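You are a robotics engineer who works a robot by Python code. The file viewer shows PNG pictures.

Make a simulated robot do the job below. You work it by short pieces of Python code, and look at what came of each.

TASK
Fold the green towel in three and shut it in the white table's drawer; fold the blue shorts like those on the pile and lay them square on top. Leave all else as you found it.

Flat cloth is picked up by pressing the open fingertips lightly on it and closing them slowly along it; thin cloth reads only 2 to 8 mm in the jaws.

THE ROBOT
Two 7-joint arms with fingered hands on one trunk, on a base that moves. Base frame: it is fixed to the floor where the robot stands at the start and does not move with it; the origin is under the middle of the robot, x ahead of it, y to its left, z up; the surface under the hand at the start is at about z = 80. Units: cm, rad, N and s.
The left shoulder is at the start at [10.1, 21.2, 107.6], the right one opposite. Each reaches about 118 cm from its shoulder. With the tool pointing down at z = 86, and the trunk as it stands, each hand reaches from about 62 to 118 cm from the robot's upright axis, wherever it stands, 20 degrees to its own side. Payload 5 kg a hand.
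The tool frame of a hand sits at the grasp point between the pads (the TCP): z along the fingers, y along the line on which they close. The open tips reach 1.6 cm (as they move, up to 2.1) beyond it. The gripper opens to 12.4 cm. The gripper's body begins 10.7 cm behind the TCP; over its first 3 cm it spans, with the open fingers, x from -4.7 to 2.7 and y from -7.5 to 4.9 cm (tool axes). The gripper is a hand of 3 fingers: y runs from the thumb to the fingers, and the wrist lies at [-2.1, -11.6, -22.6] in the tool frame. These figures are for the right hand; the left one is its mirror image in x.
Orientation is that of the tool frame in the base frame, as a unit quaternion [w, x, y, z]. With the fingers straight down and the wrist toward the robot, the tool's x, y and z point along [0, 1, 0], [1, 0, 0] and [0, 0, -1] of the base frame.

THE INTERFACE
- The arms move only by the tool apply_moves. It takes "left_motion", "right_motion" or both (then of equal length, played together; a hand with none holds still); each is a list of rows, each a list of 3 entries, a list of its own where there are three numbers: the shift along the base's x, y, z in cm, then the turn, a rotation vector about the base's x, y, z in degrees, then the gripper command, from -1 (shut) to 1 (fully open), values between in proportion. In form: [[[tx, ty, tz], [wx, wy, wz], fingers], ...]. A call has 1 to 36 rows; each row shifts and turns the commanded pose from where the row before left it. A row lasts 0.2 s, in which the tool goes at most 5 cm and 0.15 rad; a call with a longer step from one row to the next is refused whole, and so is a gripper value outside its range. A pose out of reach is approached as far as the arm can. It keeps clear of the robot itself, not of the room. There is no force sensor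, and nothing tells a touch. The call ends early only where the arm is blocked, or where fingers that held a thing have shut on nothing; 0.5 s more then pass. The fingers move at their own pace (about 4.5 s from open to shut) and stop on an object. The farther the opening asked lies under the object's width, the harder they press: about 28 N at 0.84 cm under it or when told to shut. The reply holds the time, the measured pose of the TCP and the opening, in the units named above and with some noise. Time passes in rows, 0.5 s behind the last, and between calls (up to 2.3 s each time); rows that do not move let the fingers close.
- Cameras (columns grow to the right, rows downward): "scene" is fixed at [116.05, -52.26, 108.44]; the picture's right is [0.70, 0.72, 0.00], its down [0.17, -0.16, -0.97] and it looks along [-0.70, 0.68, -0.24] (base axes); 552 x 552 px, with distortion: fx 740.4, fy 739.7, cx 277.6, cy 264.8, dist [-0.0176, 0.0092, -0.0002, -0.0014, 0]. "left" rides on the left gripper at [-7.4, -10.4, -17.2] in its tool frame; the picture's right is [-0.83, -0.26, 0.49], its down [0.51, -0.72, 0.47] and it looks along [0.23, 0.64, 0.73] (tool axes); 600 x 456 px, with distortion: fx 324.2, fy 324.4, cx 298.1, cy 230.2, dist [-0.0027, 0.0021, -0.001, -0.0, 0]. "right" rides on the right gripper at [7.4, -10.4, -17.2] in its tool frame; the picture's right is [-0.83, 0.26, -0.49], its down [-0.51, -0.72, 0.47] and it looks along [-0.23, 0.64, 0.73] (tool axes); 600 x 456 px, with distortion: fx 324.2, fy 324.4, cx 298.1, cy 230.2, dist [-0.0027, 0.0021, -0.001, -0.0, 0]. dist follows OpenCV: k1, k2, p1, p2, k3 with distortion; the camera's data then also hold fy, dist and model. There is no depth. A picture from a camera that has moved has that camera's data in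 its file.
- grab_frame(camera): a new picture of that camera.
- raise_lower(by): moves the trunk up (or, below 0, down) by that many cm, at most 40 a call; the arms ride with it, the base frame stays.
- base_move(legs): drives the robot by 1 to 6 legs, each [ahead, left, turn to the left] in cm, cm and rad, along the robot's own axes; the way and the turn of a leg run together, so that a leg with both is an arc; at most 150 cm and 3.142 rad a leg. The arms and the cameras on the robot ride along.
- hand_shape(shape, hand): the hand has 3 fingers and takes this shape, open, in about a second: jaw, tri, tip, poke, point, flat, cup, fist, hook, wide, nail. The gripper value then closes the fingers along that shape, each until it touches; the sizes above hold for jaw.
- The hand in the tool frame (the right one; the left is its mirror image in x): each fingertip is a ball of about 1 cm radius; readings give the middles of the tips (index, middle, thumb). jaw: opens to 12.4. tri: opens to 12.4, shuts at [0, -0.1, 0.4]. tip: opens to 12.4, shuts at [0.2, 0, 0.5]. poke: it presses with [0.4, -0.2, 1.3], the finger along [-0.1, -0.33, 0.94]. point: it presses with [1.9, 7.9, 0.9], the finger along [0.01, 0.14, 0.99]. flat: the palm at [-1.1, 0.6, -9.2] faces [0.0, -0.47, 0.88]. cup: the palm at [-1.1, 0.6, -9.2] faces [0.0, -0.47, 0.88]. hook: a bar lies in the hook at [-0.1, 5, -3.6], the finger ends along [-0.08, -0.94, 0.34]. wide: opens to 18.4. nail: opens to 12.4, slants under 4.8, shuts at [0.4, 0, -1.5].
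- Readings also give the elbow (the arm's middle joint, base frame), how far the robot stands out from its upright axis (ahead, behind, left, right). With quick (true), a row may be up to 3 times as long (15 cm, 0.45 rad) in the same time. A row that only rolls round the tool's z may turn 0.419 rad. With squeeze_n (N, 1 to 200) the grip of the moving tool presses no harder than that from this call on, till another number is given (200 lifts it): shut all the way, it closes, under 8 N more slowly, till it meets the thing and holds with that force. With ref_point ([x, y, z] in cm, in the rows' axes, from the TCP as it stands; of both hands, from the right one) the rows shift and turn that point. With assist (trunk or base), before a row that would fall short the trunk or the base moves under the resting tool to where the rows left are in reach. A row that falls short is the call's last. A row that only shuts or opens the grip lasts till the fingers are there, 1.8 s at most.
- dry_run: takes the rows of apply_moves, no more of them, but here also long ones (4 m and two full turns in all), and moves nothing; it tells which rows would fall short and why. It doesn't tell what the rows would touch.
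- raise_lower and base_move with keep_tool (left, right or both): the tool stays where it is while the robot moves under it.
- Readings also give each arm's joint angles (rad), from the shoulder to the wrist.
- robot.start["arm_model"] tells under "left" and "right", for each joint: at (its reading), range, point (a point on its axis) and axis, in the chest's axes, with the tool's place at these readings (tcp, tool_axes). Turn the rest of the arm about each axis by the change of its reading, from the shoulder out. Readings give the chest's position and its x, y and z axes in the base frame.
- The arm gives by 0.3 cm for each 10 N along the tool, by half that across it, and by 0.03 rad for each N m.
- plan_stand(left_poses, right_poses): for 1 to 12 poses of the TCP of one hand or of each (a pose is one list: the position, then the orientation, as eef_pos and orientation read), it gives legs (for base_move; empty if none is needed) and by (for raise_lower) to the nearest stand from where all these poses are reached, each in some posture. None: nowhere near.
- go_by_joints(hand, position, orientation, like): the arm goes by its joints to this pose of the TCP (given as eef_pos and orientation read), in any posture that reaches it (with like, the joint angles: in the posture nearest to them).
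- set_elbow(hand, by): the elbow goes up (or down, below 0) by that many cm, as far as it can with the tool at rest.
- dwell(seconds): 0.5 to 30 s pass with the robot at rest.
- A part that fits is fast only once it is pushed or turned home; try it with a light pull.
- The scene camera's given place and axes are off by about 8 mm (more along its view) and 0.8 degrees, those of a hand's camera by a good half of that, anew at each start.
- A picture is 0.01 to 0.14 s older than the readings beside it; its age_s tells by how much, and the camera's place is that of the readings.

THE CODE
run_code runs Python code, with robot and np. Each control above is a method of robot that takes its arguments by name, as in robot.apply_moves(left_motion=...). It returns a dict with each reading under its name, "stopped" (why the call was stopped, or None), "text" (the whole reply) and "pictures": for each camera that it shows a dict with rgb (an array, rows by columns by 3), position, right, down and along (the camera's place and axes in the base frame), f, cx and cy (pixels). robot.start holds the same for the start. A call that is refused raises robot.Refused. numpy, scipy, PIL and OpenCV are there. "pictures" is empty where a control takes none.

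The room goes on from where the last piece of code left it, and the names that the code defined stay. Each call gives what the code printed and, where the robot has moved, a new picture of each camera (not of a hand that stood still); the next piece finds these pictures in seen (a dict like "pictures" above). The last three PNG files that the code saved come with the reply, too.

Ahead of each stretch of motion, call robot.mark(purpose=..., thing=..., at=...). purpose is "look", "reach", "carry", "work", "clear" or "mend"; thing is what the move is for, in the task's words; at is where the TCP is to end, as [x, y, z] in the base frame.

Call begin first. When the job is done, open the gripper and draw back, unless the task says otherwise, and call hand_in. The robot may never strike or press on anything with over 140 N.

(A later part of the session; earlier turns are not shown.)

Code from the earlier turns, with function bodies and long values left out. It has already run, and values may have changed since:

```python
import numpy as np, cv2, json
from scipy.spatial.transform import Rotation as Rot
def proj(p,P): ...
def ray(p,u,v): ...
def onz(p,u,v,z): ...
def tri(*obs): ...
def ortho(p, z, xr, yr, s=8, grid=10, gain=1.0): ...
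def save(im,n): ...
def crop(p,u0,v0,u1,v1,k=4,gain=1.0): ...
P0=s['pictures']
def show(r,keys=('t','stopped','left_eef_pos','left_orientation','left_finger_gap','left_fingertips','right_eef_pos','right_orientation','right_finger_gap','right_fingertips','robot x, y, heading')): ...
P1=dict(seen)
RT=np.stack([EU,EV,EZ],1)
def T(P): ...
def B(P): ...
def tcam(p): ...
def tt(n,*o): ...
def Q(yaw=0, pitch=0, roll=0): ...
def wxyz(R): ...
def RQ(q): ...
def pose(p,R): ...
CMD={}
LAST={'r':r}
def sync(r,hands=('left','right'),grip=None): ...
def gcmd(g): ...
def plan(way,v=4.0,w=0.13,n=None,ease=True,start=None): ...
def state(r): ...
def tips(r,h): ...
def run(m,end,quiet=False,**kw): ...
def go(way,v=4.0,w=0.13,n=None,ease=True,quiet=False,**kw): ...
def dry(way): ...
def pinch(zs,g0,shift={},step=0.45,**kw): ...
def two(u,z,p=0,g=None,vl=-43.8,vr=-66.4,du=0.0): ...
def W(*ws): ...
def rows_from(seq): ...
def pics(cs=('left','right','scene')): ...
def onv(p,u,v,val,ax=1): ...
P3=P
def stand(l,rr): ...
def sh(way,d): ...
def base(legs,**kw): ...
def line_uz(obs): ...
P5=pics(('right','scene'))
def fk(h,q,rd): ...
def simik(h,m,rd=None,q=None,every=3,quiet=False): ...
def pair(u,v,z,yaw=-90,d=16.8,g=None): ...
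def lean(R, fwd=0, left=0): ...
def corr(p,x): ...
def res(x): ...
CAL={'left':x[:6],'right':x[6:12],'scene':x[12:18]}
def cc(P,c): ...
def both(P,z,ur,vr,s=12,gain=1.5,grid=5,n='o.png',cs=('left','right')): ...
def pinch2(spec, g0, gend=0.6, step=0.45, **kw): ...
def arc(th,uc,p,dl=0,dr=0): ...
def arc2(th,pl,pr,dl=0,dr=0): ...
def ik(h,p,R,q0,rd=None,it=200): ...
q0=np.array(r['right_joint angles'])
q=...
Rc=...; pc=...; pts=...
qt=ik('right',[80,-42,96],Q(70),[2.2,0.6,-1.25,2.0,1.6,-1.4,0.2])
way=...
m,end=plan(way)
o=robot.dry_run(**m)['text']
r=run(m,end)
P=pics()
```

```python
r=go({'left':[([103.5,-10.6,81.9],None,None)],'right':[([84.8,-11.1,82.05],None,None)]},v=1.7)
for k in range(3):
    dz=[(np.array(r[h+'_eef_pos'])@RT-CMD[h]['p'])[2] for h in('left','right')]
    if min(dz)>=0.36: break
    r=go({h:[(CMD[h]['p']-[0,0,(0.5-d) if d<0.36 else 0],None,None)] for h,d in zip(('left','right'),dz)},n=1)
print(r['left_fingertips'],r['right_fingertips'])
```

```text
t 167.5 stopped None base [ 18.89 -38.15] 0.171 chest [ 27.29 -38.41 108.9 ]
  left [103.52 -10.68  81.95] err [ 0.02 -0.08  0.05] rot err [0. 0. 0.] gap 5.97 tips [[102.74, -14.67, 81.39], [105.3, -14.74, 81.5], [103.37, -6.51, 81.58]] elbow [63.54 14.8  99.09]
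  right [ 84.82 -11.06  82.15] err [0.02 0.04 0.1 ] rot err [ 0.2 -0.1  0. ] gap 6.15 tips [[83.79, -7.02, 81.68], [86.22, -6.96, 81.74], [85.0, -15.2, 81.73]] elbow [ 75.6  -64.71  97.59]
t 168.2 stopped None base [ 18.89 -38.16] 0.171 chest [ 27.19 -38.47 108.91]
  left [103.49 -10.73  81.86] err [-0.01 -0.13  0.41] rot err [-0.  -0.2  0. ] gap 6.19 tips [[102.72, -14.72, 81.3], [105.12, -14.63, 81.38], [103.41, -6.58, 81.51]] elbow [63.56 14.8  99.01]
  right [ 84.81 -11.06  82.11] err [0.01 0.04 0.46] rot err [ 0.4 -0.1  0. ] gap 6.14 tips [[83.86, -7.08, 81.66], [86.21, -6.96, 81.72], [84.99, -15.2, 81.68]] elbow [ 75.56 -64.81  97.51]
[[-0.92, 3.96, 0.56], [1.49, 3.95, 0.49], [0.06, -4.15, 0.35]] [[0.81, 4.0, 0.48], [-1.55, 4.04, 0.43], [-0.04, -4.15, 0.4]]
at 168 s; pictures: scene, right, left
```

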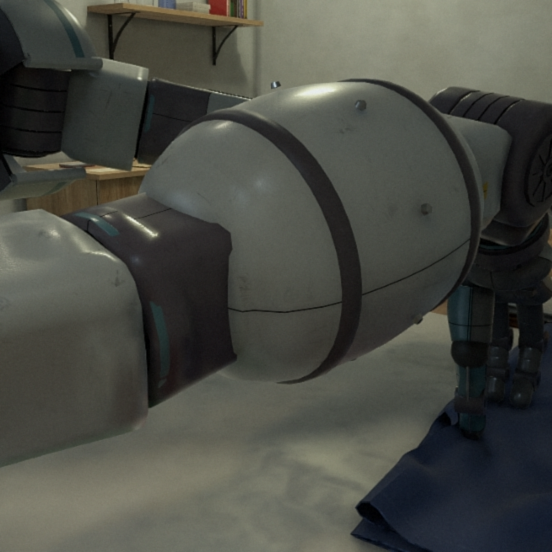

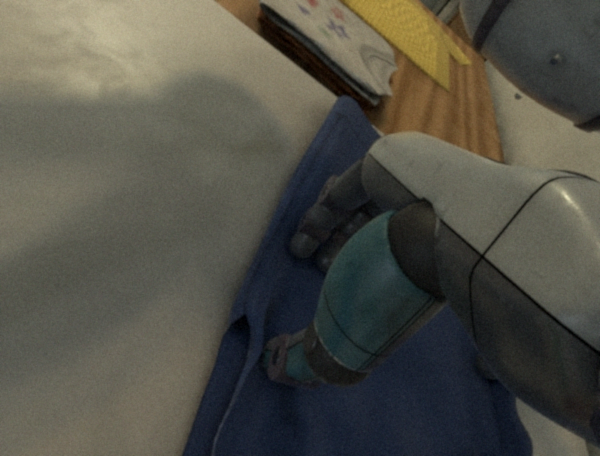

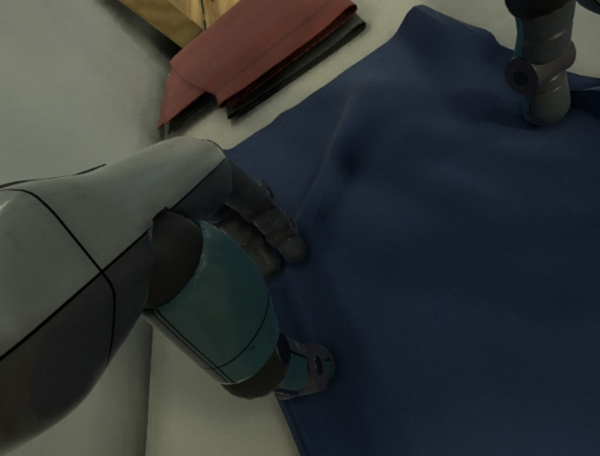

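```python
robot.mark(purpose='work',thing='blue shorts, cross fold',at=[float(x) for x in B([84.8,-14,110])])
gs=list(np.arange(6.2-0.45,1.3,-0.45))+[0,0,0]
seq={'left':[(CMD['left']['p']+[0,0,0.03],Q(-88,1.2),g) for g in gs],'right':[(CMD['right']['p']+[0,0,0.05],Q(92,0.5),g) for g in gs]}
r=run(*rows_from(seq));print(r['left_fingertips'],r['right_fingertips'])
P=pics()
both(P,81.2,(70,120),(-45,22),s=10,gain=2.2)
save(np.hstack([crop(P['left'],200,170,420,420,3,2.4),crop(P['right'],170,170,390,420,3,2.4)]),'c1.png')
```

```text
t 172.4 stopped None base [ 18.89 -38.15] 0.171 chest [ 27.2  -38.46 108.9 ]
  left [103.48 -10.74  81.83] err [-0.02 -0.14  0.35] rot err [-0.1 -0.2  0. ] gap 1.09 tips [[102.79, -12.17, 81.48], [105.04, -12.05, 81.44], [103.26, -9.95, 81.83]] elbow [63.36 14.95 98.7 ]
  right [ 84.76 -11.04  82.07] err [-0.04  0.06  0.37] rot err [ 0.3  0.  -0.1] gap 1.0 tips [[83.79, -9.92, 81.7], [86.19, -9.82, 81.66], [84.61, -11.98, 82.04]] elbow [ 75.46 -64.89  97.28]
[[-0.74, 1.4, 0.38], [1.51, 1.35, 0.43], [-0.19, -0.8, -0.02]] [[0.93, 1.14, 0.39], [-1.47, 1.16, 0.43], [0.18, -0.94, 0.02]]
at 172 s; pictures: scene, right, left, o.png, c1.png
```

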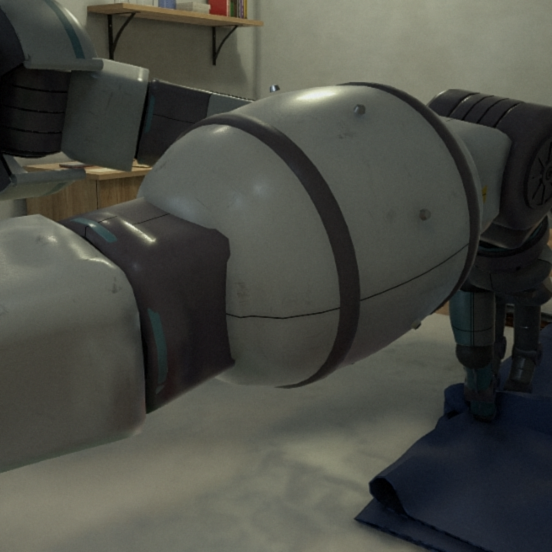

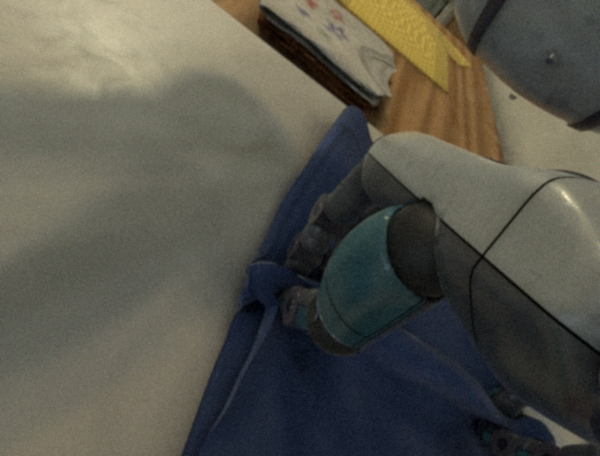

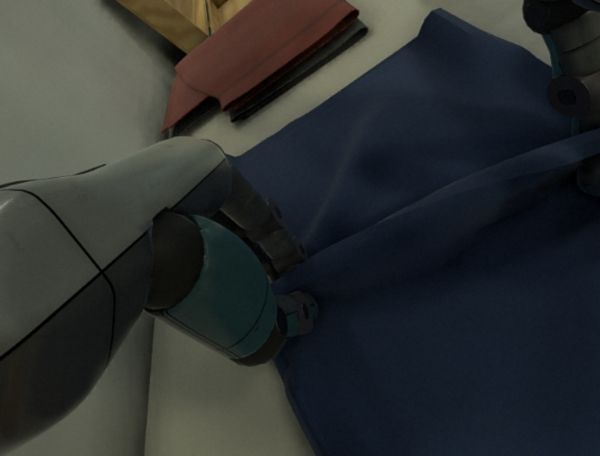

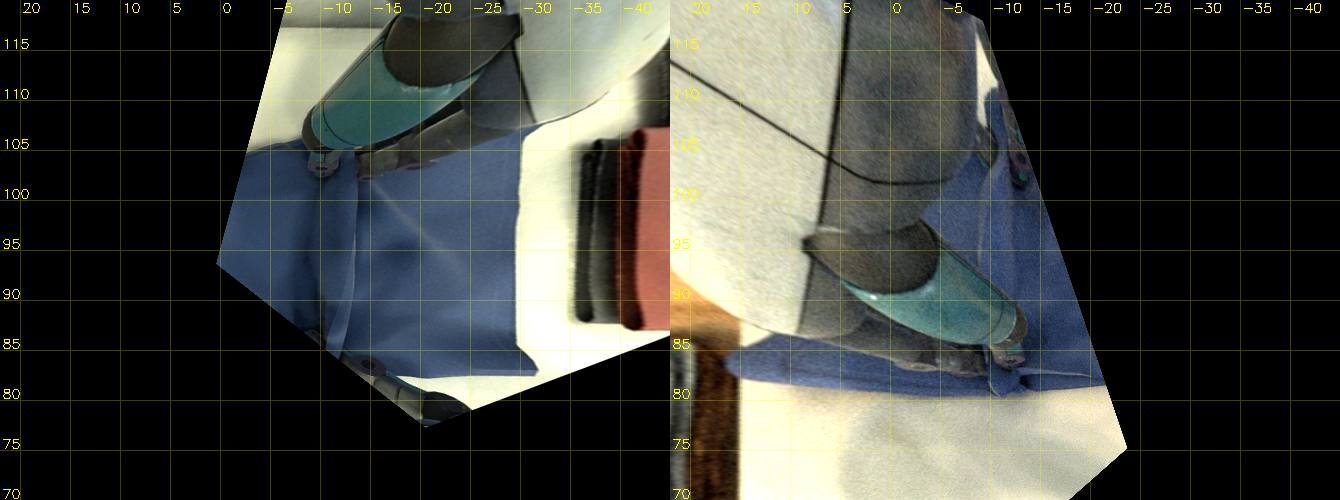

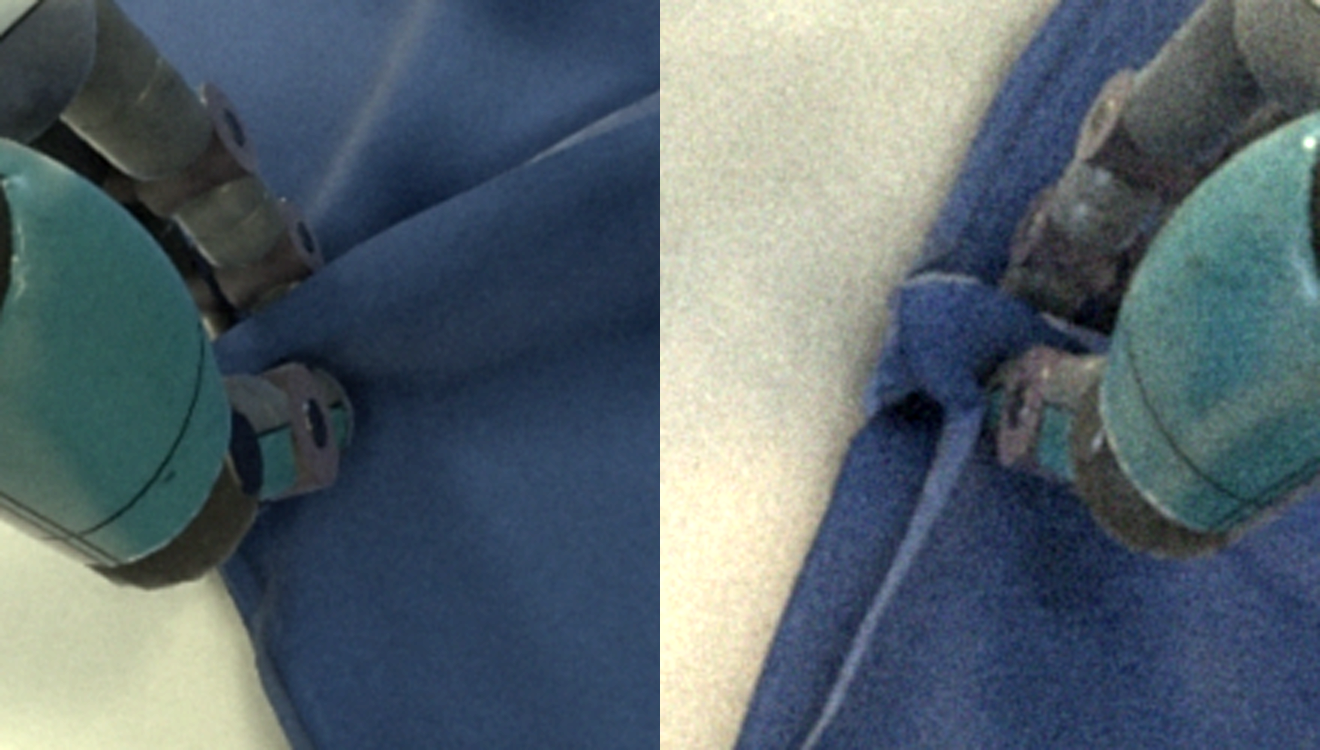

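```python
r=go({'left':[([103.5,-10.7,88.5],Q(-88),None)],'right':[([84.8,-11.1,88.7],Q(92),None)]},v=1.8)
P=pics()
both(P,80.6,(70,120),(-45,22),s=10,gain=2.2)
save(np.hstack([crop(P['scene'],330,290,552,552,3,2.4),crop(P['right'],150,194,328,456,3,2.4)]),'c1.png')
```

```text
t 173.9 stopped None base [ 18.89 -38.16] 0.171 chest [ 27.36 -38.41 108.81]
  left [103.54 -10.75  88.44] err [ 0.04 -0.05 -0.06] rot err [-0.1  0.   0. ] gap 0.9 tips [[102.6, -12.14, 88.01], [105.11, -11.93, 87.97], [103.34, -10.04, 88.3]] elbow [ 64.17  14.79 101.79]
  right [ 84.82 -11.09  88.65] err [ 0.02  0.01 -0.05] rot err [0.  0.1 0.1] gap 0.17 tips [[83.79, -10.01, 88.17], [86.45, -10.07, 88.28], [84.64, -12.0, 88.42]] elbow [ 76.25 -64.33 101.32]
at 174 s; pictures: scene, right, left, o.png, c1.png
```

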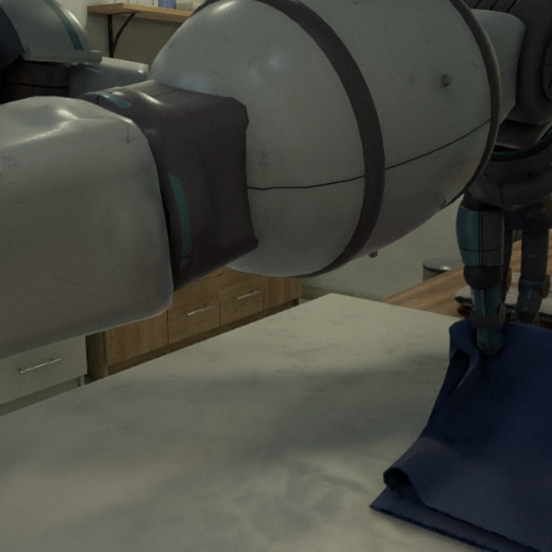

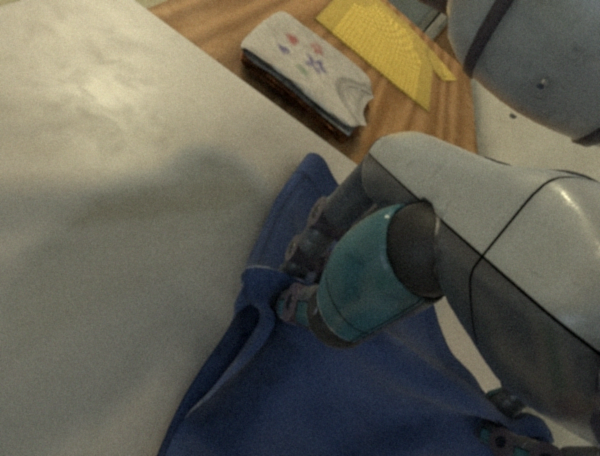

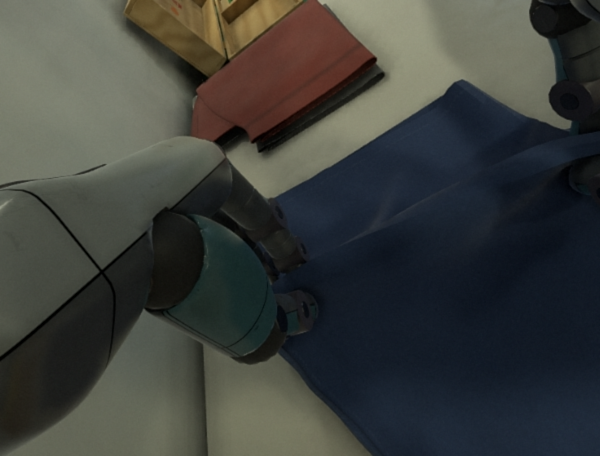

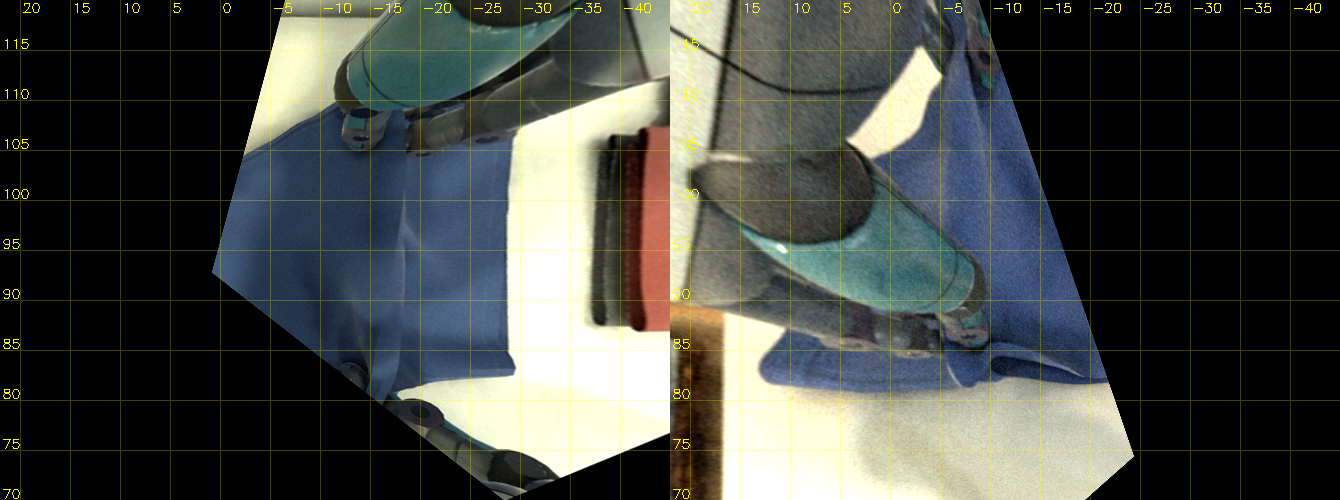

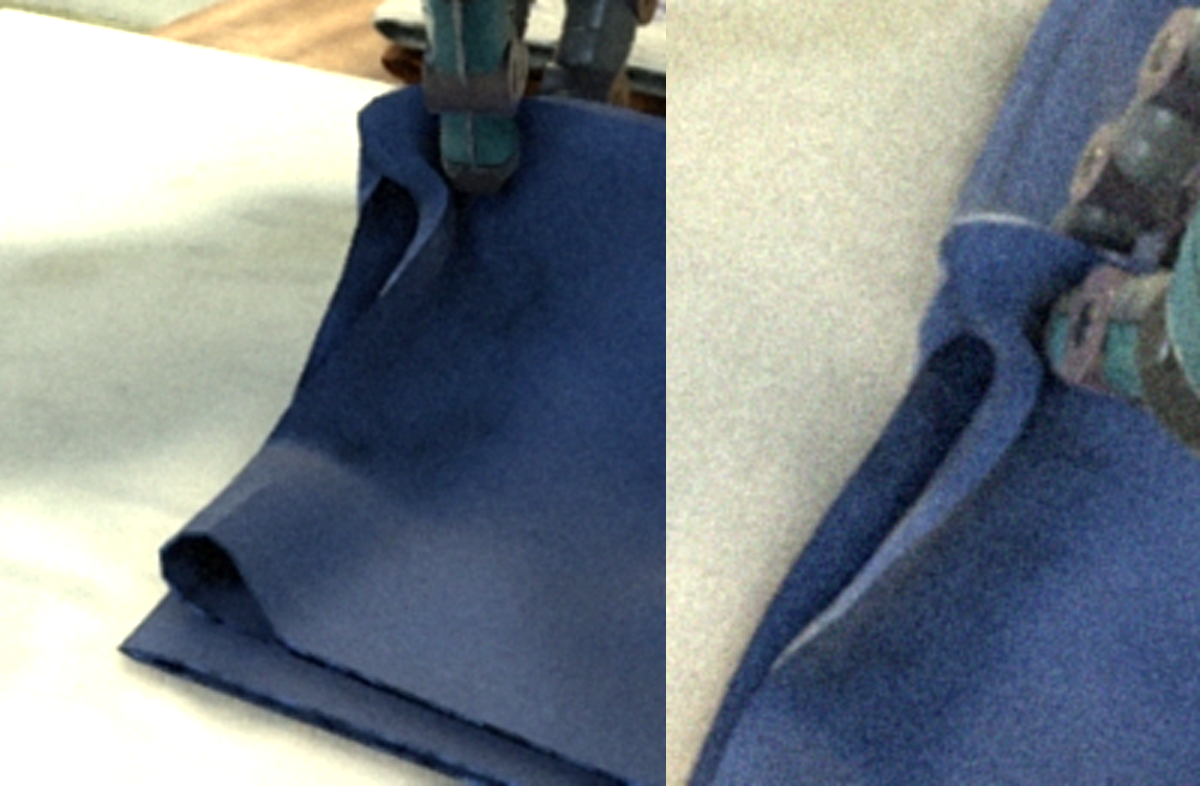

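```python
r=go({'left':[([103.5,-11.5,101],Q(-89),None)],'right':[([84.8,-11.8,101.2],Q(91),None)]},v=2.5)
P=pics()
both(P,80.6,(70,120),(-45,22),s=10,gain=2.2)
save(np.hstack([crop(P['scene'],352,150,552,512,2,2.4),crop(P['right'],150,94,400,456,2,2.4)]),'c1.png')
```

```text
t 175.8 stopped None base [ 18.89 -38.15] 0.171 chest [ 27.35 -38.4  108.83]
  left [103.56 -11.58 100.88] err [ 0.06 -0.08 -0.12] rot err [-0.3  0.  -0. ] gap 0.9 tips [[102.59, -12.95, 100.46], [105.11, -12.78, 100.42], [103.37, -10.86, 100.74]] elbow [ 66.27  12.91 107.3 ]
  right [ 84.79 -11.78 101.14] err [-0.01  0.02 -0.06] rot err [0.1 0.1 0.1] gap 0.03 tips [[83.73, -10.75, 100.62], [86.28, -10.82, 100.72], [84.58, -12.71, 100.85]] elbow [ 76.79 -63.58 108.4 ]
at 176 s; pictures: scene, right, left, o.png, c1.png
```

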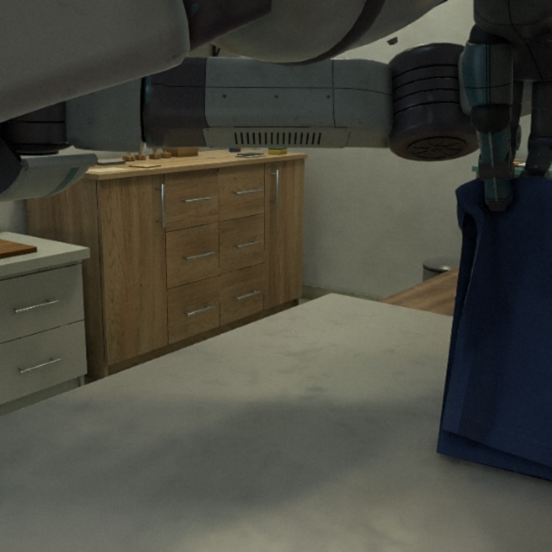

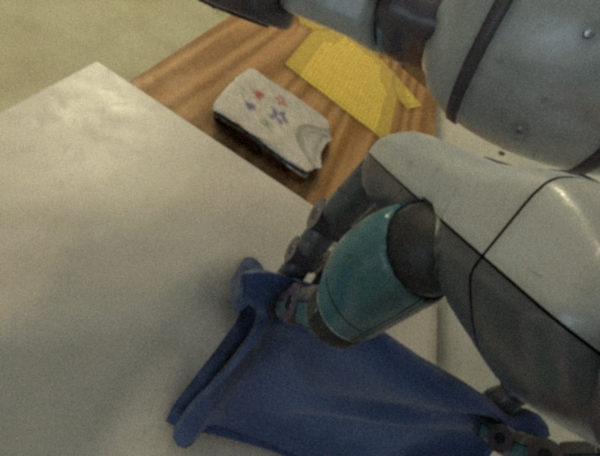

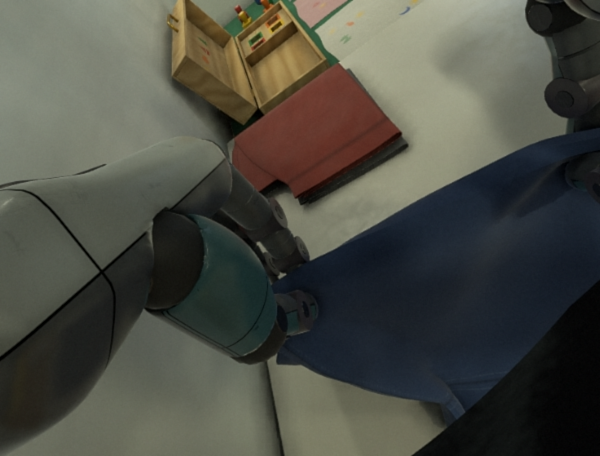

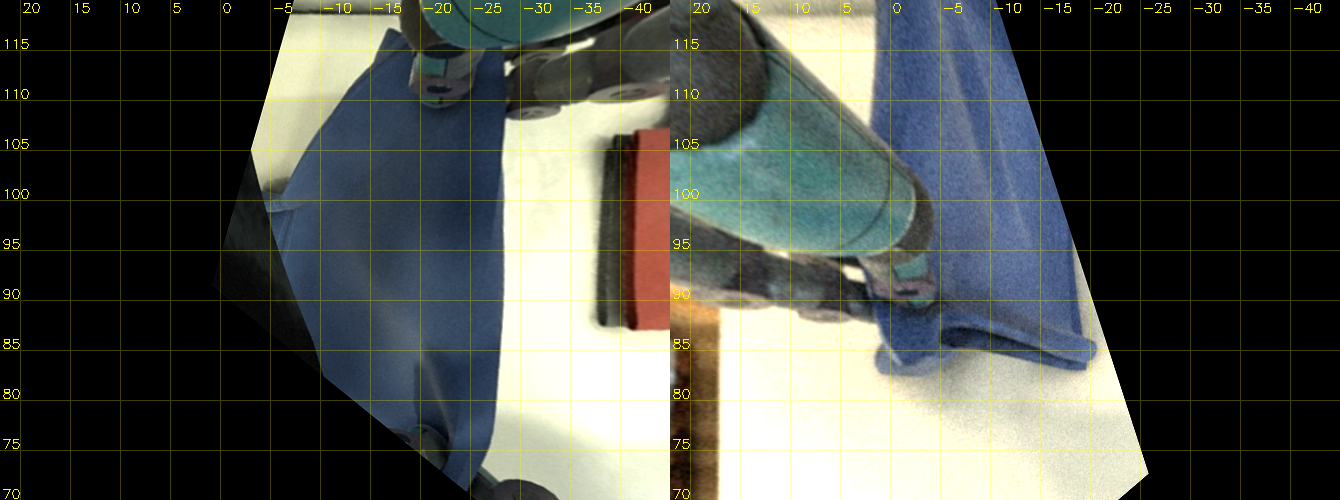

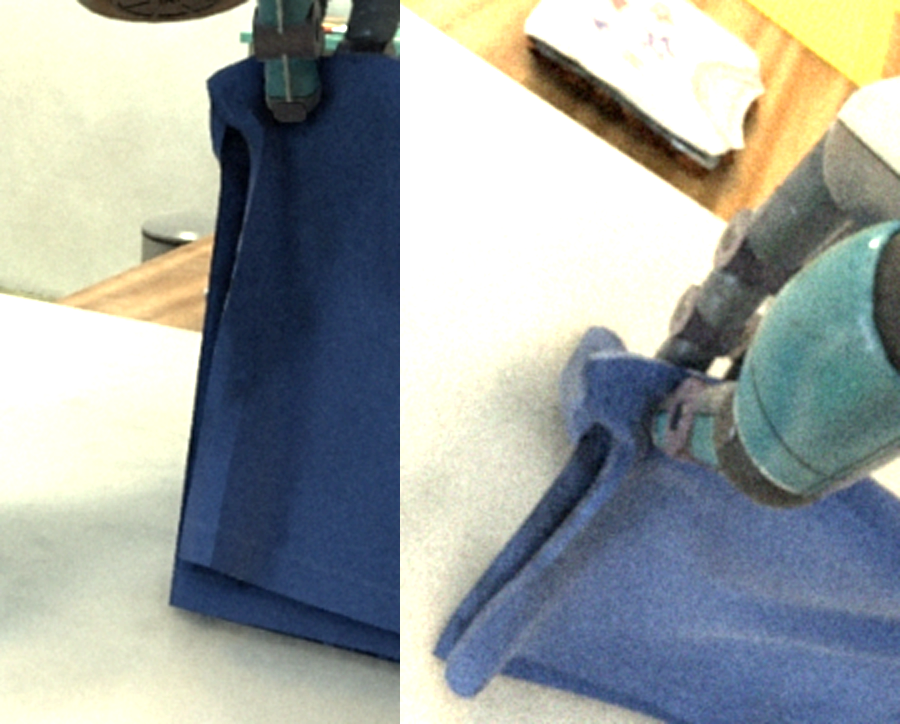

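```python
P11=P
cR3,cR5,cR0,cR1,cL=corr(tcam(P3['right']),CAL['right']),cc(P5,'right'),cc(P0,'right'),cc(P1,'right'),cc(P,'left')
for n,o in{'lid top left':[(cR3,399,59),(cR5,391,41),(cR0,507,89),(cL,172,75)],'hinge left':[(cR3,336,141),(cR5,338,112),(cR1,331,66),(cL,258,110)],'box front left':[(cR1,299,122),(cL,328,62)],'red nl':[(cR3,113,42),(cL,401,133)],'red nr':[(cR3,291,154),(cL,340,64)]}.items():
    X,e=tri(*o);print(n,X.round(1),e)
save(crop(P['left'],150,0,430,220,4,1.8),'c1.png')
both(P,82.6,(80,122),(-80,-30),s=16,gain=1.7,cs=('left',))
def hp(v,z,ln=0,fw=12,du=0.0): return (np.array([109.7+du,v-0.15,z-0.1]),lean(Q(-90.5),fw,ln*1.1),None),(np.array([91.0+du,v,z+0.1]),lean(Q(89.5),0,ln),None)
wc=W(hp(-17,108,0,4,-4.5),hp(-27,110.3,0,10,-1.5),hp(-35,109.5,0,12))
wd=W(hp(-40,106.8,2),hp(-45,104,7),hp(-52,98.3,14),hp(-58.5,92.3,22),hp(-62.6,87.8,28),hp(-64.1,85.5,30))
dry({h:wc[h]+wd[h] for h in wc})
```

```text
lid top left [118.4 -76.9  97.8] [0.91, 0.45, 0.7, 0.65]
hinge left [108.4 -75.6  80.7] [0.41, 0.3, 0.38, 0.71]
box front left [ 88.3 -76.   78.4] [0.65, 0.65]
red nl [ 87.6 -39.9  82.1] [0.3, 0.3]
red nr [ 87.9 -66.1  82.8] [0.46, 0.46]
every row is in reach
left fingertips at the last pose, as now bent (base frame): [[118.5, -45.7, 84.1], [120.9, -45.2, 84.7], [118.7, -44.1, 85.6]]
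right fingertips at the last pose, as now bent (base frame): [[99.4, -46.7, 85.6], [101.9, -46.4, 85.6], [100.5, -48.3, 84.8]]
at 176 s; pictures: scene, c1.png, o.png
```

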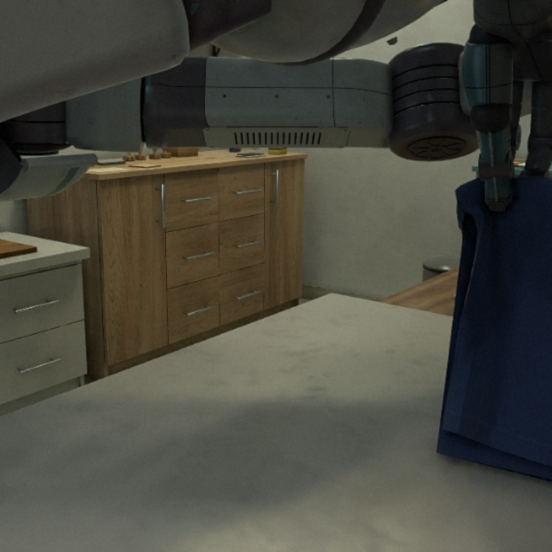

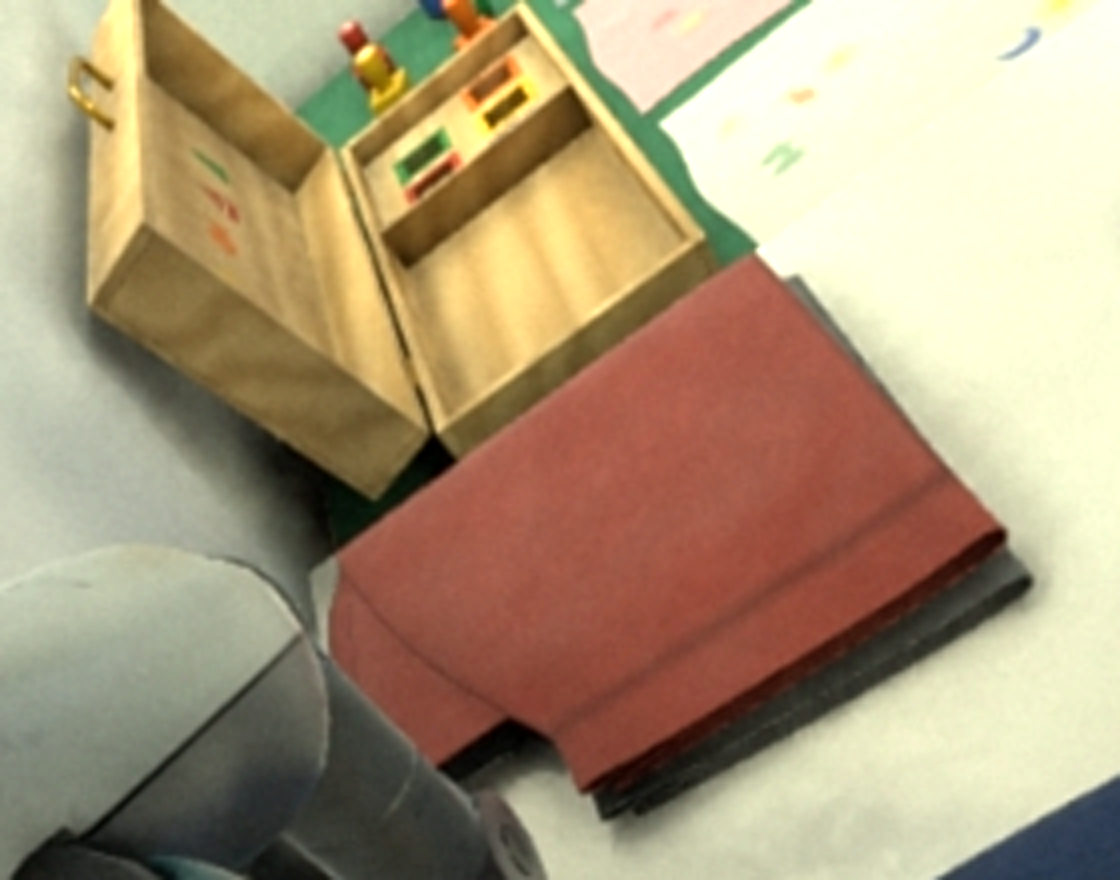

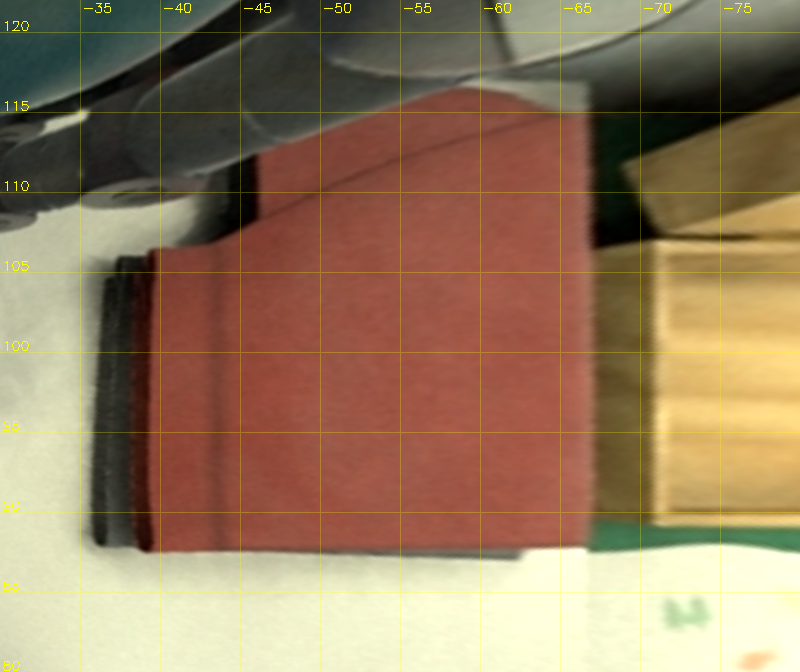

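```python
def hp(v,z,ln=0,fw=14,du=0.0): return (np.array([109.7+du,v-0.15,z-0.1]),lean(Q(-90.5),fw,ln*0.66),None),(np.array([91.0+du,v,z+0.1]),lean(Q(89.5),0,ln),None)
robot.mark(purpose='carry',thing='folded blue shorts, onto the pile',at=[float(x) for x in B([91,-64.1,85.5])])
wc=W(hp(-15,107.5,0,4,-5),hp(-25,110.8,0,10,-1.7),hp(-35,110.3,0,14))
r=go(wc,v=2.6)
P=pics()
save(np.hstack([crop(P['right'],130,150,430,456,2,2.4),crop(P['left'],250,150,550,456,2,2.4)]),'c1.png')
print(cc(P,'left')['position'],cc(P,'right')['position'])
```

```text
t 179.7 stopped None base [ 18.89 -38.15] 0.171 chest [ 27.4  -38.39 108.59]
  left [109.69 -35.11 110.1 ] err [-0.01  0.04 -0.1 ] rot err [0.  0.  0.1] gap 0.41 tips [[109.28, -36.45, 109.52], [111.43, -36.16, 110.17], [109.75, -34.38, 109.93]] elbow [ 73.56  -0.73 113.49]
  right [ 91.01 -34.95 110.32] err [ 0.01  0.05 -0.08] rot err [-0.1  0.   0.3] gap 0.02 tips [[89.97, -33.9, 109.8], [92.52, -34.03, 109.9], [90.98, -35.82, 109.99]] elbow [ 72.83 -78.86 110.29]
[ 98.61818339 -24.65032394 125.11154494] [ 83.27683169 -45.86160286 127.86368734]
at 180 s; pictures: scene, right, left, c1.png
```

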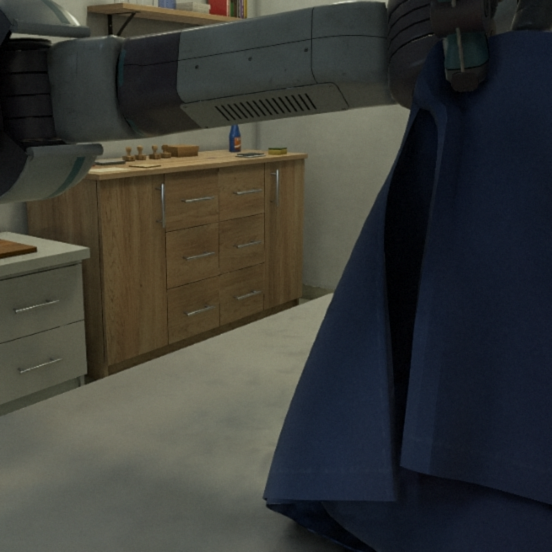

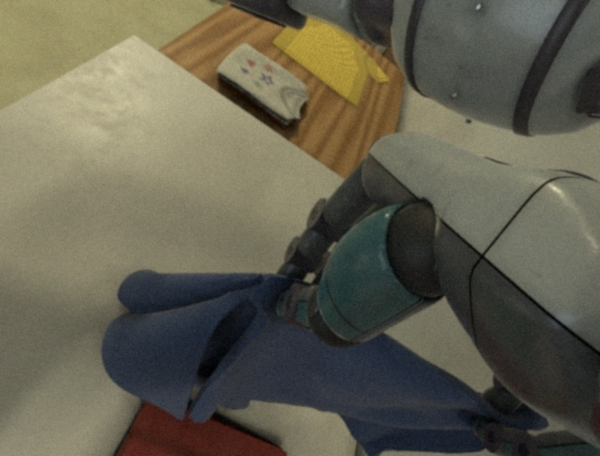

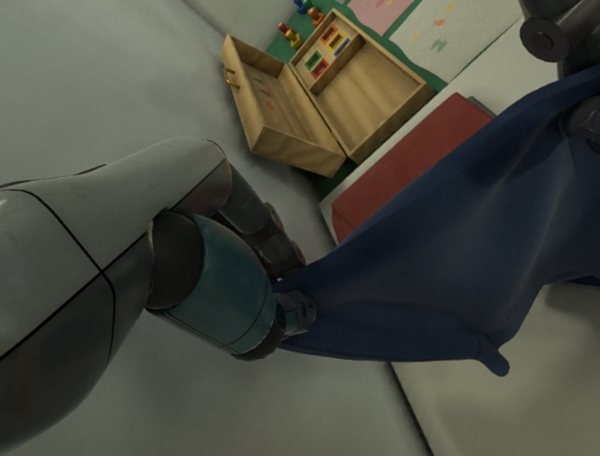

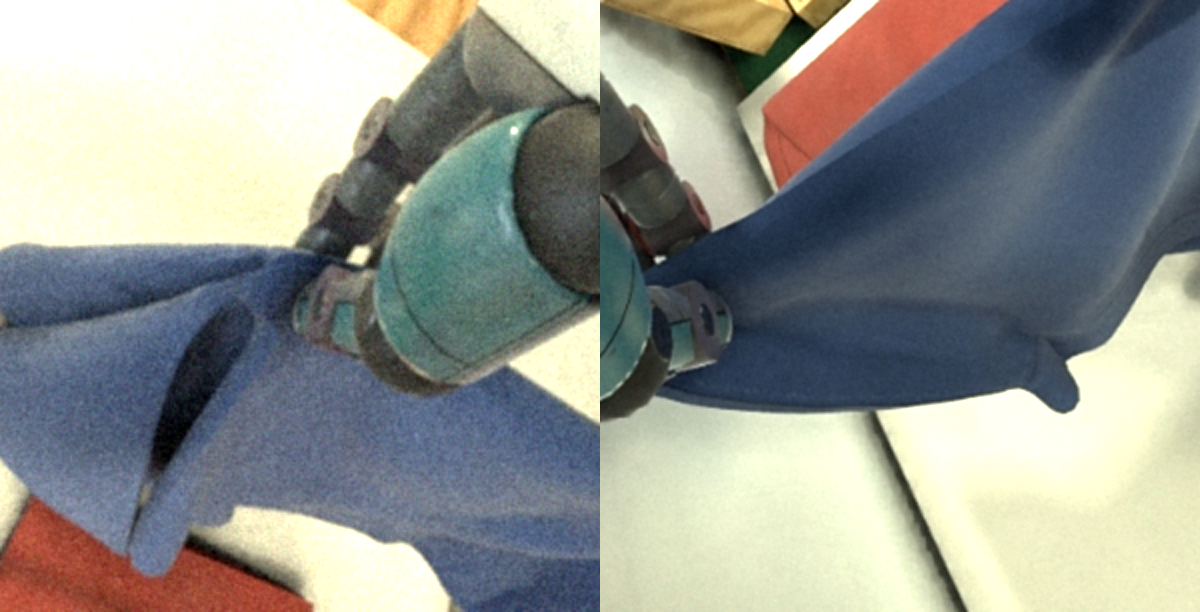

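```python
P12=P
robot.mark(purpose='mend',thing='blue shorts, slipped lower leg',at=[float(x) for x in B([82,-9,84])])
way=W(hp(-27,113,0,14,-2.5),hp(-11,113,0,14,-7))
m,end=plan(way,v=3.0);o=robot.dry_run(**m)['text'];print(o)
assert o.startswith('every row')
r=run(m,end,quiet=True)
r=base([[0,27,0]])
P=pics()
save(np.hstack([crop(P['right'],50,150,550,456,2,2.2)]),'c1.png')
save(np.hstack([crop(P['scene'],352,60,552,420,3,2.4)]),'c2.png')
```

```text
every row is in reach
left fingertips at the last pose, as now bent (base frame): [[102.9, 5.1, 112.2], [105.0, 5.8, 112.9], [103.1, 7.3, 112.7]]
right fingertips at the last pose, as now bent (base frame): [[83.5, 4.3, 112.6], [86.0, 4.6, 112.5], [84.7, 2.6, 112.7]]
t 185.7 stopped None base [ 18.98 -11.25] 0.175 chest [ 27.34 -11.42 108.79]
  left [102.75  15.65 112.86] err [0. 0. 0.] rot err [0. 0. 0.] gap 0.41 tips [[102.34, 14.31, 112.29], [104.4, 14.63, 112.84], [102.81, 16.38, 112.69]] elbow [ 64.54  41.62 112.09]
  right [ 84.    15.91 113.01] err [0. 0. 0.] rot err [0. 0. 0.] gap 0.02 tips [[82.97, 16.97, 112.49], [85.52, 16.84, 112.59], [83.97, 15.04, 112.68]] elbow [ 76.12 -34.03 116.02]
at 186 s; pictures: scene, right, left, c1.png, c2.png
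```

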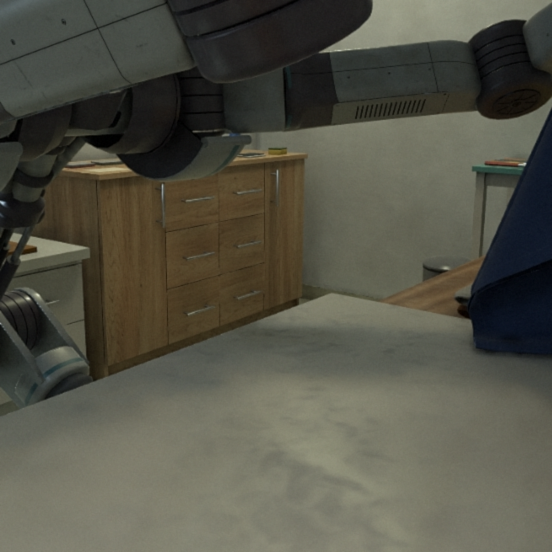

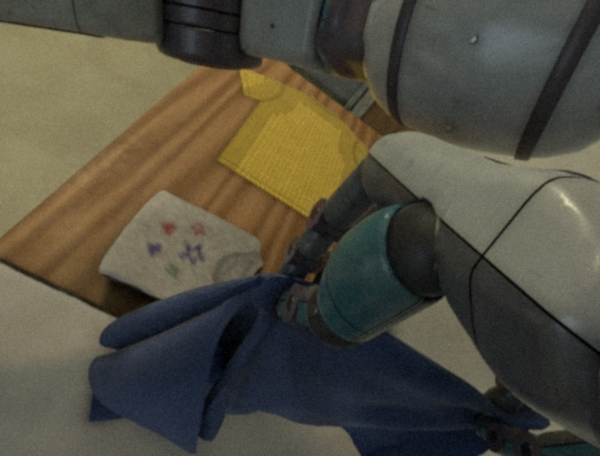

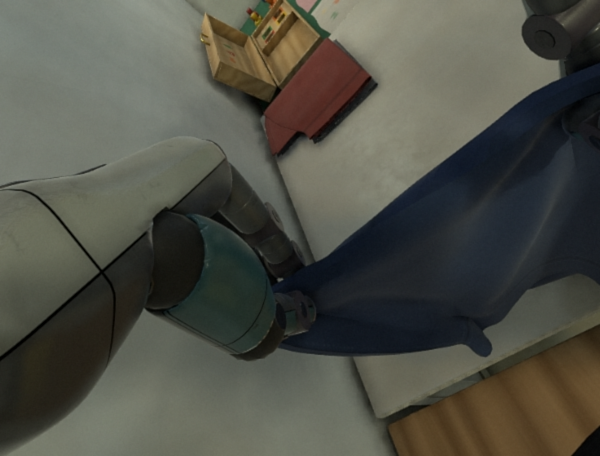

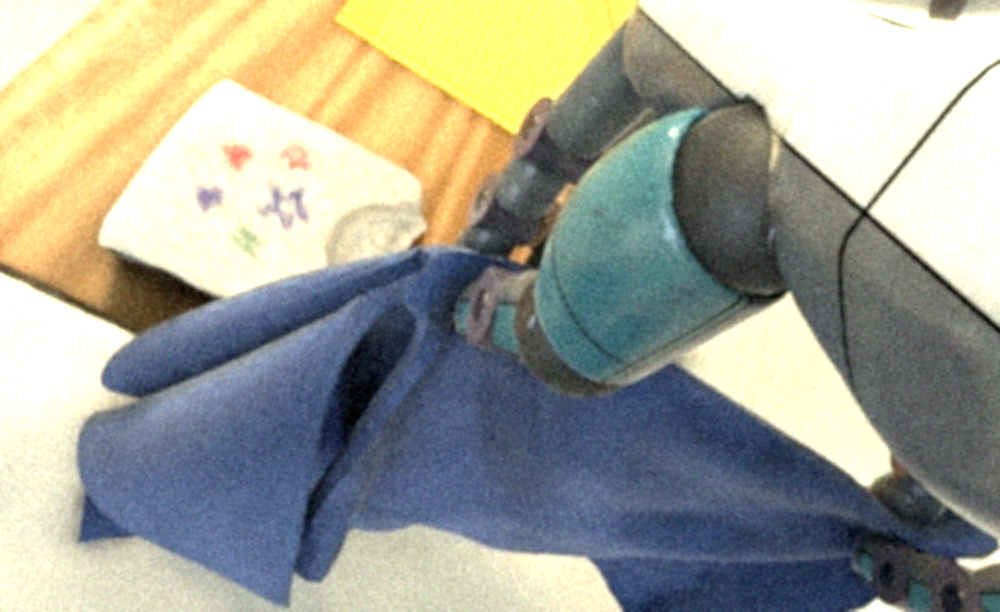

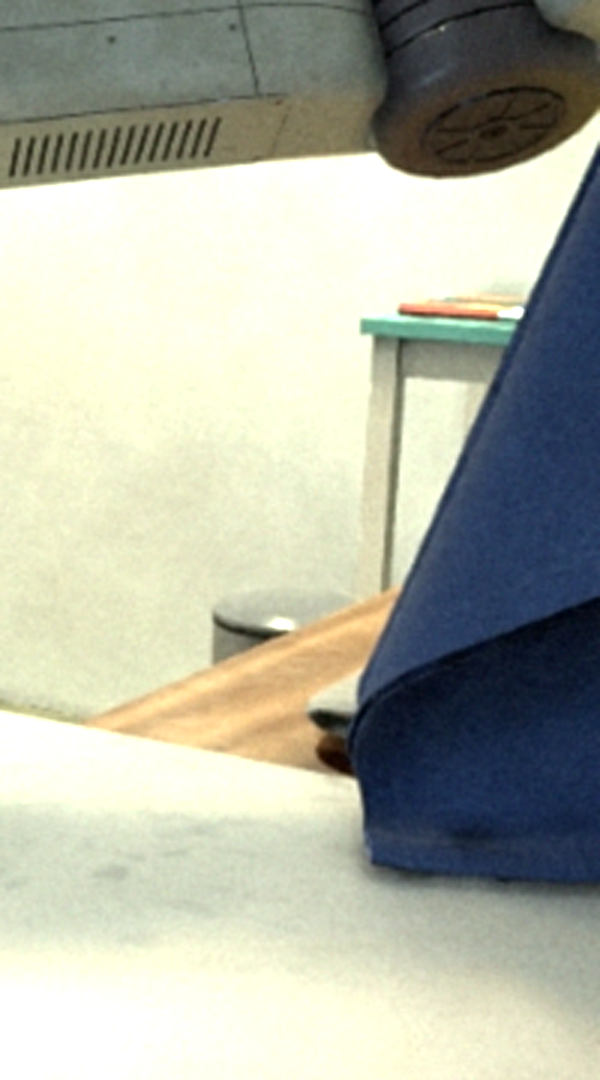

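```python
def ht(u,v,z,ln,fw): return (np.array([u+18.7,v-0.15,z-0.1]),lean(Q(-90.5),fw,ln),None),(np.array([u,v,z+0.1]),lean(Q(89.5),0,ln),None)
way=W(ht(83,15.3,108,0,11),ht(82.4,13.5,104,2,8),ht(82,9,101,7,5),ht(82,2.5,95.5,14,2),ht(82,-4,89.7,22,0),ht(82,-8.2,85.5,28,0),ht(82,-9.5,84.2,30,0))
m,end=plan(way,v=2.4);o=robot.dry_run(**m)['text'];print(o)
assert o.startswith('every row')
r=run(m,end)
P=pics()
both(P,81.5,(55,115),(-30,30),s=11,gain=2.2)
```

```text
every row is in reach
left fingertips at the last pose, as now bent (base frame): [[100.4, 6.7, 83.0], [102.6, 7.3, 83.2], [100.7, 8.4, 84.3]]
right fingertips at the last pose, as now bent (base frame): [[81.3, 5.5, 84.4], [83.7, 5.9, 84.3], [82.4, 4.0, 83.6]]
t 193.6 stopped None base [ 18.98 -11.21] 0.175 chest [ 27.34 -11.35 108.8 ]
  left [100.63  -9.51  84.1 ] err [-0.07  0.14 -0.  ] rot err [ 0.   0.1 -0. ] gap 0.41 tips [[100.06, -10.28, 83.08], [102.22, -10.18, 83.23], [100.65, -8.78, 84.31]] elbow [ 74.87  23.39 105.61]
  right [82.02 -9.55 84.27] err [ 0.02 -0.05 -0.03] rot err [-0.3  0.  -0.1] gap 0.02 tips [[80.99, -8.37, 84.34], [83.54, -8.55, 84.36], [81.92, -10.26, 83.64]] elbow [ 58.06 -65.24  88.01]
at 194 s; pictures: scene, right, left, o.png
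```

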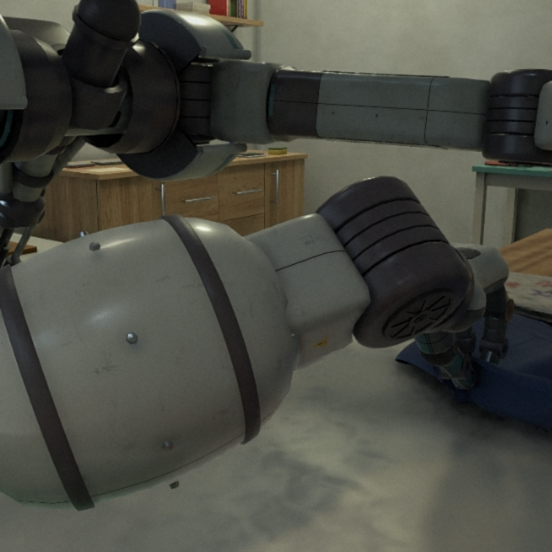

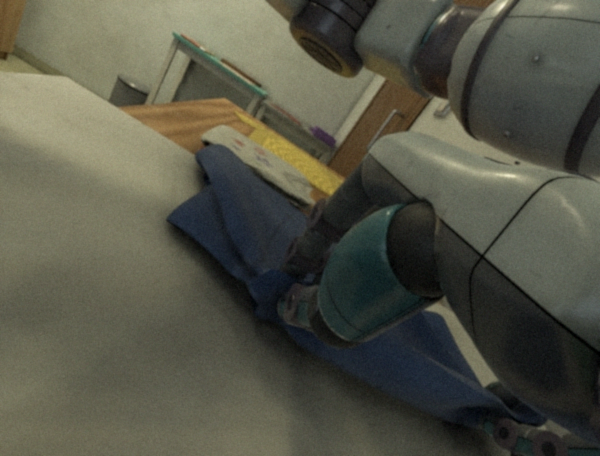

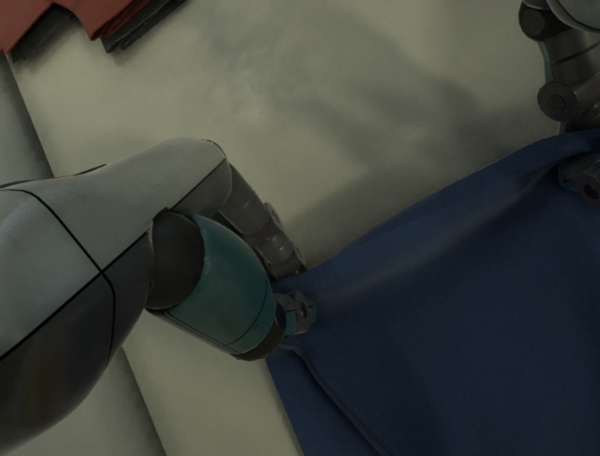

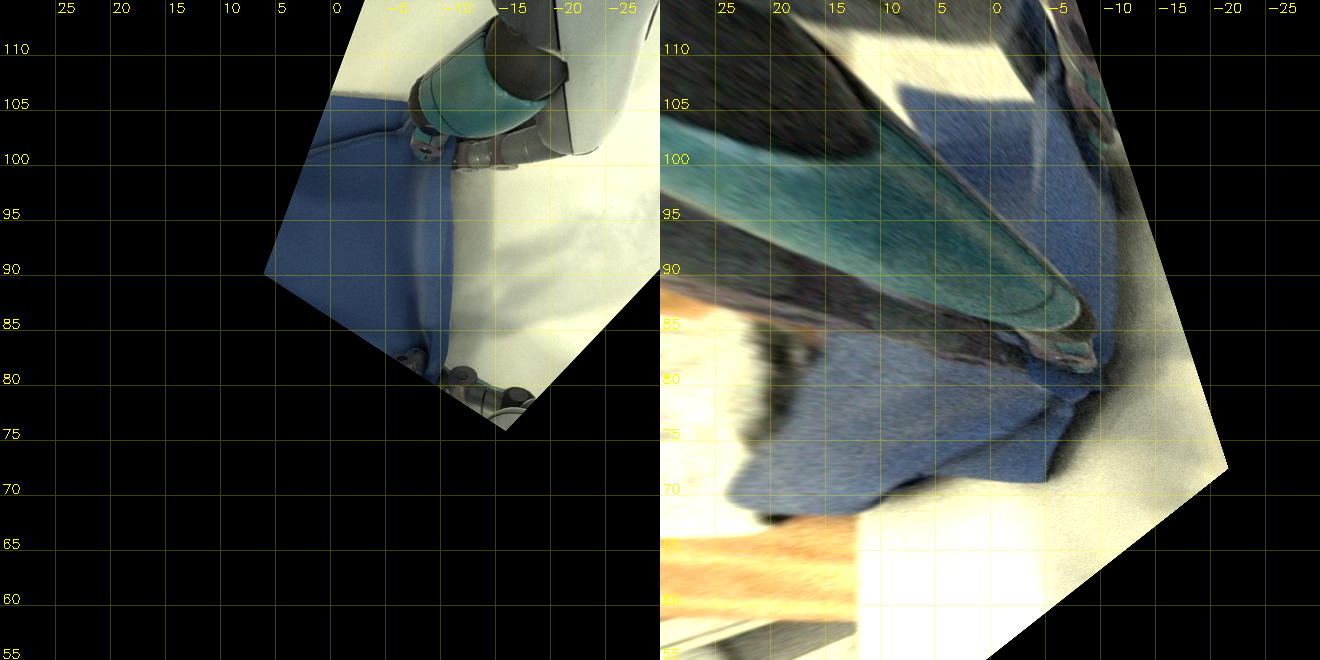

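```python
robot.mark(purpose='mend',thing='blue shorts, slipped lower leg',at=[float(x) for x in B([84,-2,103])])
seq={}
for h,yaw in(('left',-90.5),('right',89.5)):
    p=CMD[h]['p'].copy()
    seq[h]=[(p+[0,dv,dz],lean(Q(yaw),0,ln),g) for dv,dz,g,ln in[(0,0.1,1.5,30),(-0.1,0.3,2.1,30),(-0.3,0.6,2.7,30),(-0.7,1.0,3.3,30),(-1.4,1.9,3.8,28),(-2.2,3.4,4.3,25),(-2.6,5.5,4.5,21)]]
r=run(*rows_from(seq),quiet=True)
r=go({'left':[([101,-7,97],lean(Q(-90),0,12),4.5),([100,12,103],lean(Q(-90),0,8),4.5)],'right':[([83,-10,97],lean(Q(90),0,8),4.5),([90,-2,103],lean(Q(90),0,-8),4.5)]})
P=pics()
both(P,81.3,(55,115),(-25,30),s=12,gain=2.2)
```

```text
t 198.6 stopped None base [ 18.98 -11.21] 0.175 chest [ 27.32 -11.35 108.88]
  left [ 99.96  12.02 102.96] err [-0.04  0.02 -0.04] rot err [-0.1 -0.1 -0.3] gap 4.27 tips [[99.08, 8.95, 102.05], [101.45, 8.88, 102.01], [99.94, 15.32, 103.04]] elbow [ 66.34  39.77 109.21]
  right [ 89.99  -1.97 102.98] err [-0.01  0.03 -0.02] rot err [-0.2  0.2 -0.2] gap 4.4 tips [[89.03, 1.05, 102.04], [91.53, 1.1, 102.05], [90.08, -5.32, 103.05]] elbow [ 74.59 -47.07 109.83]
at 199 s; pictures: scene, right, left, o.png
```

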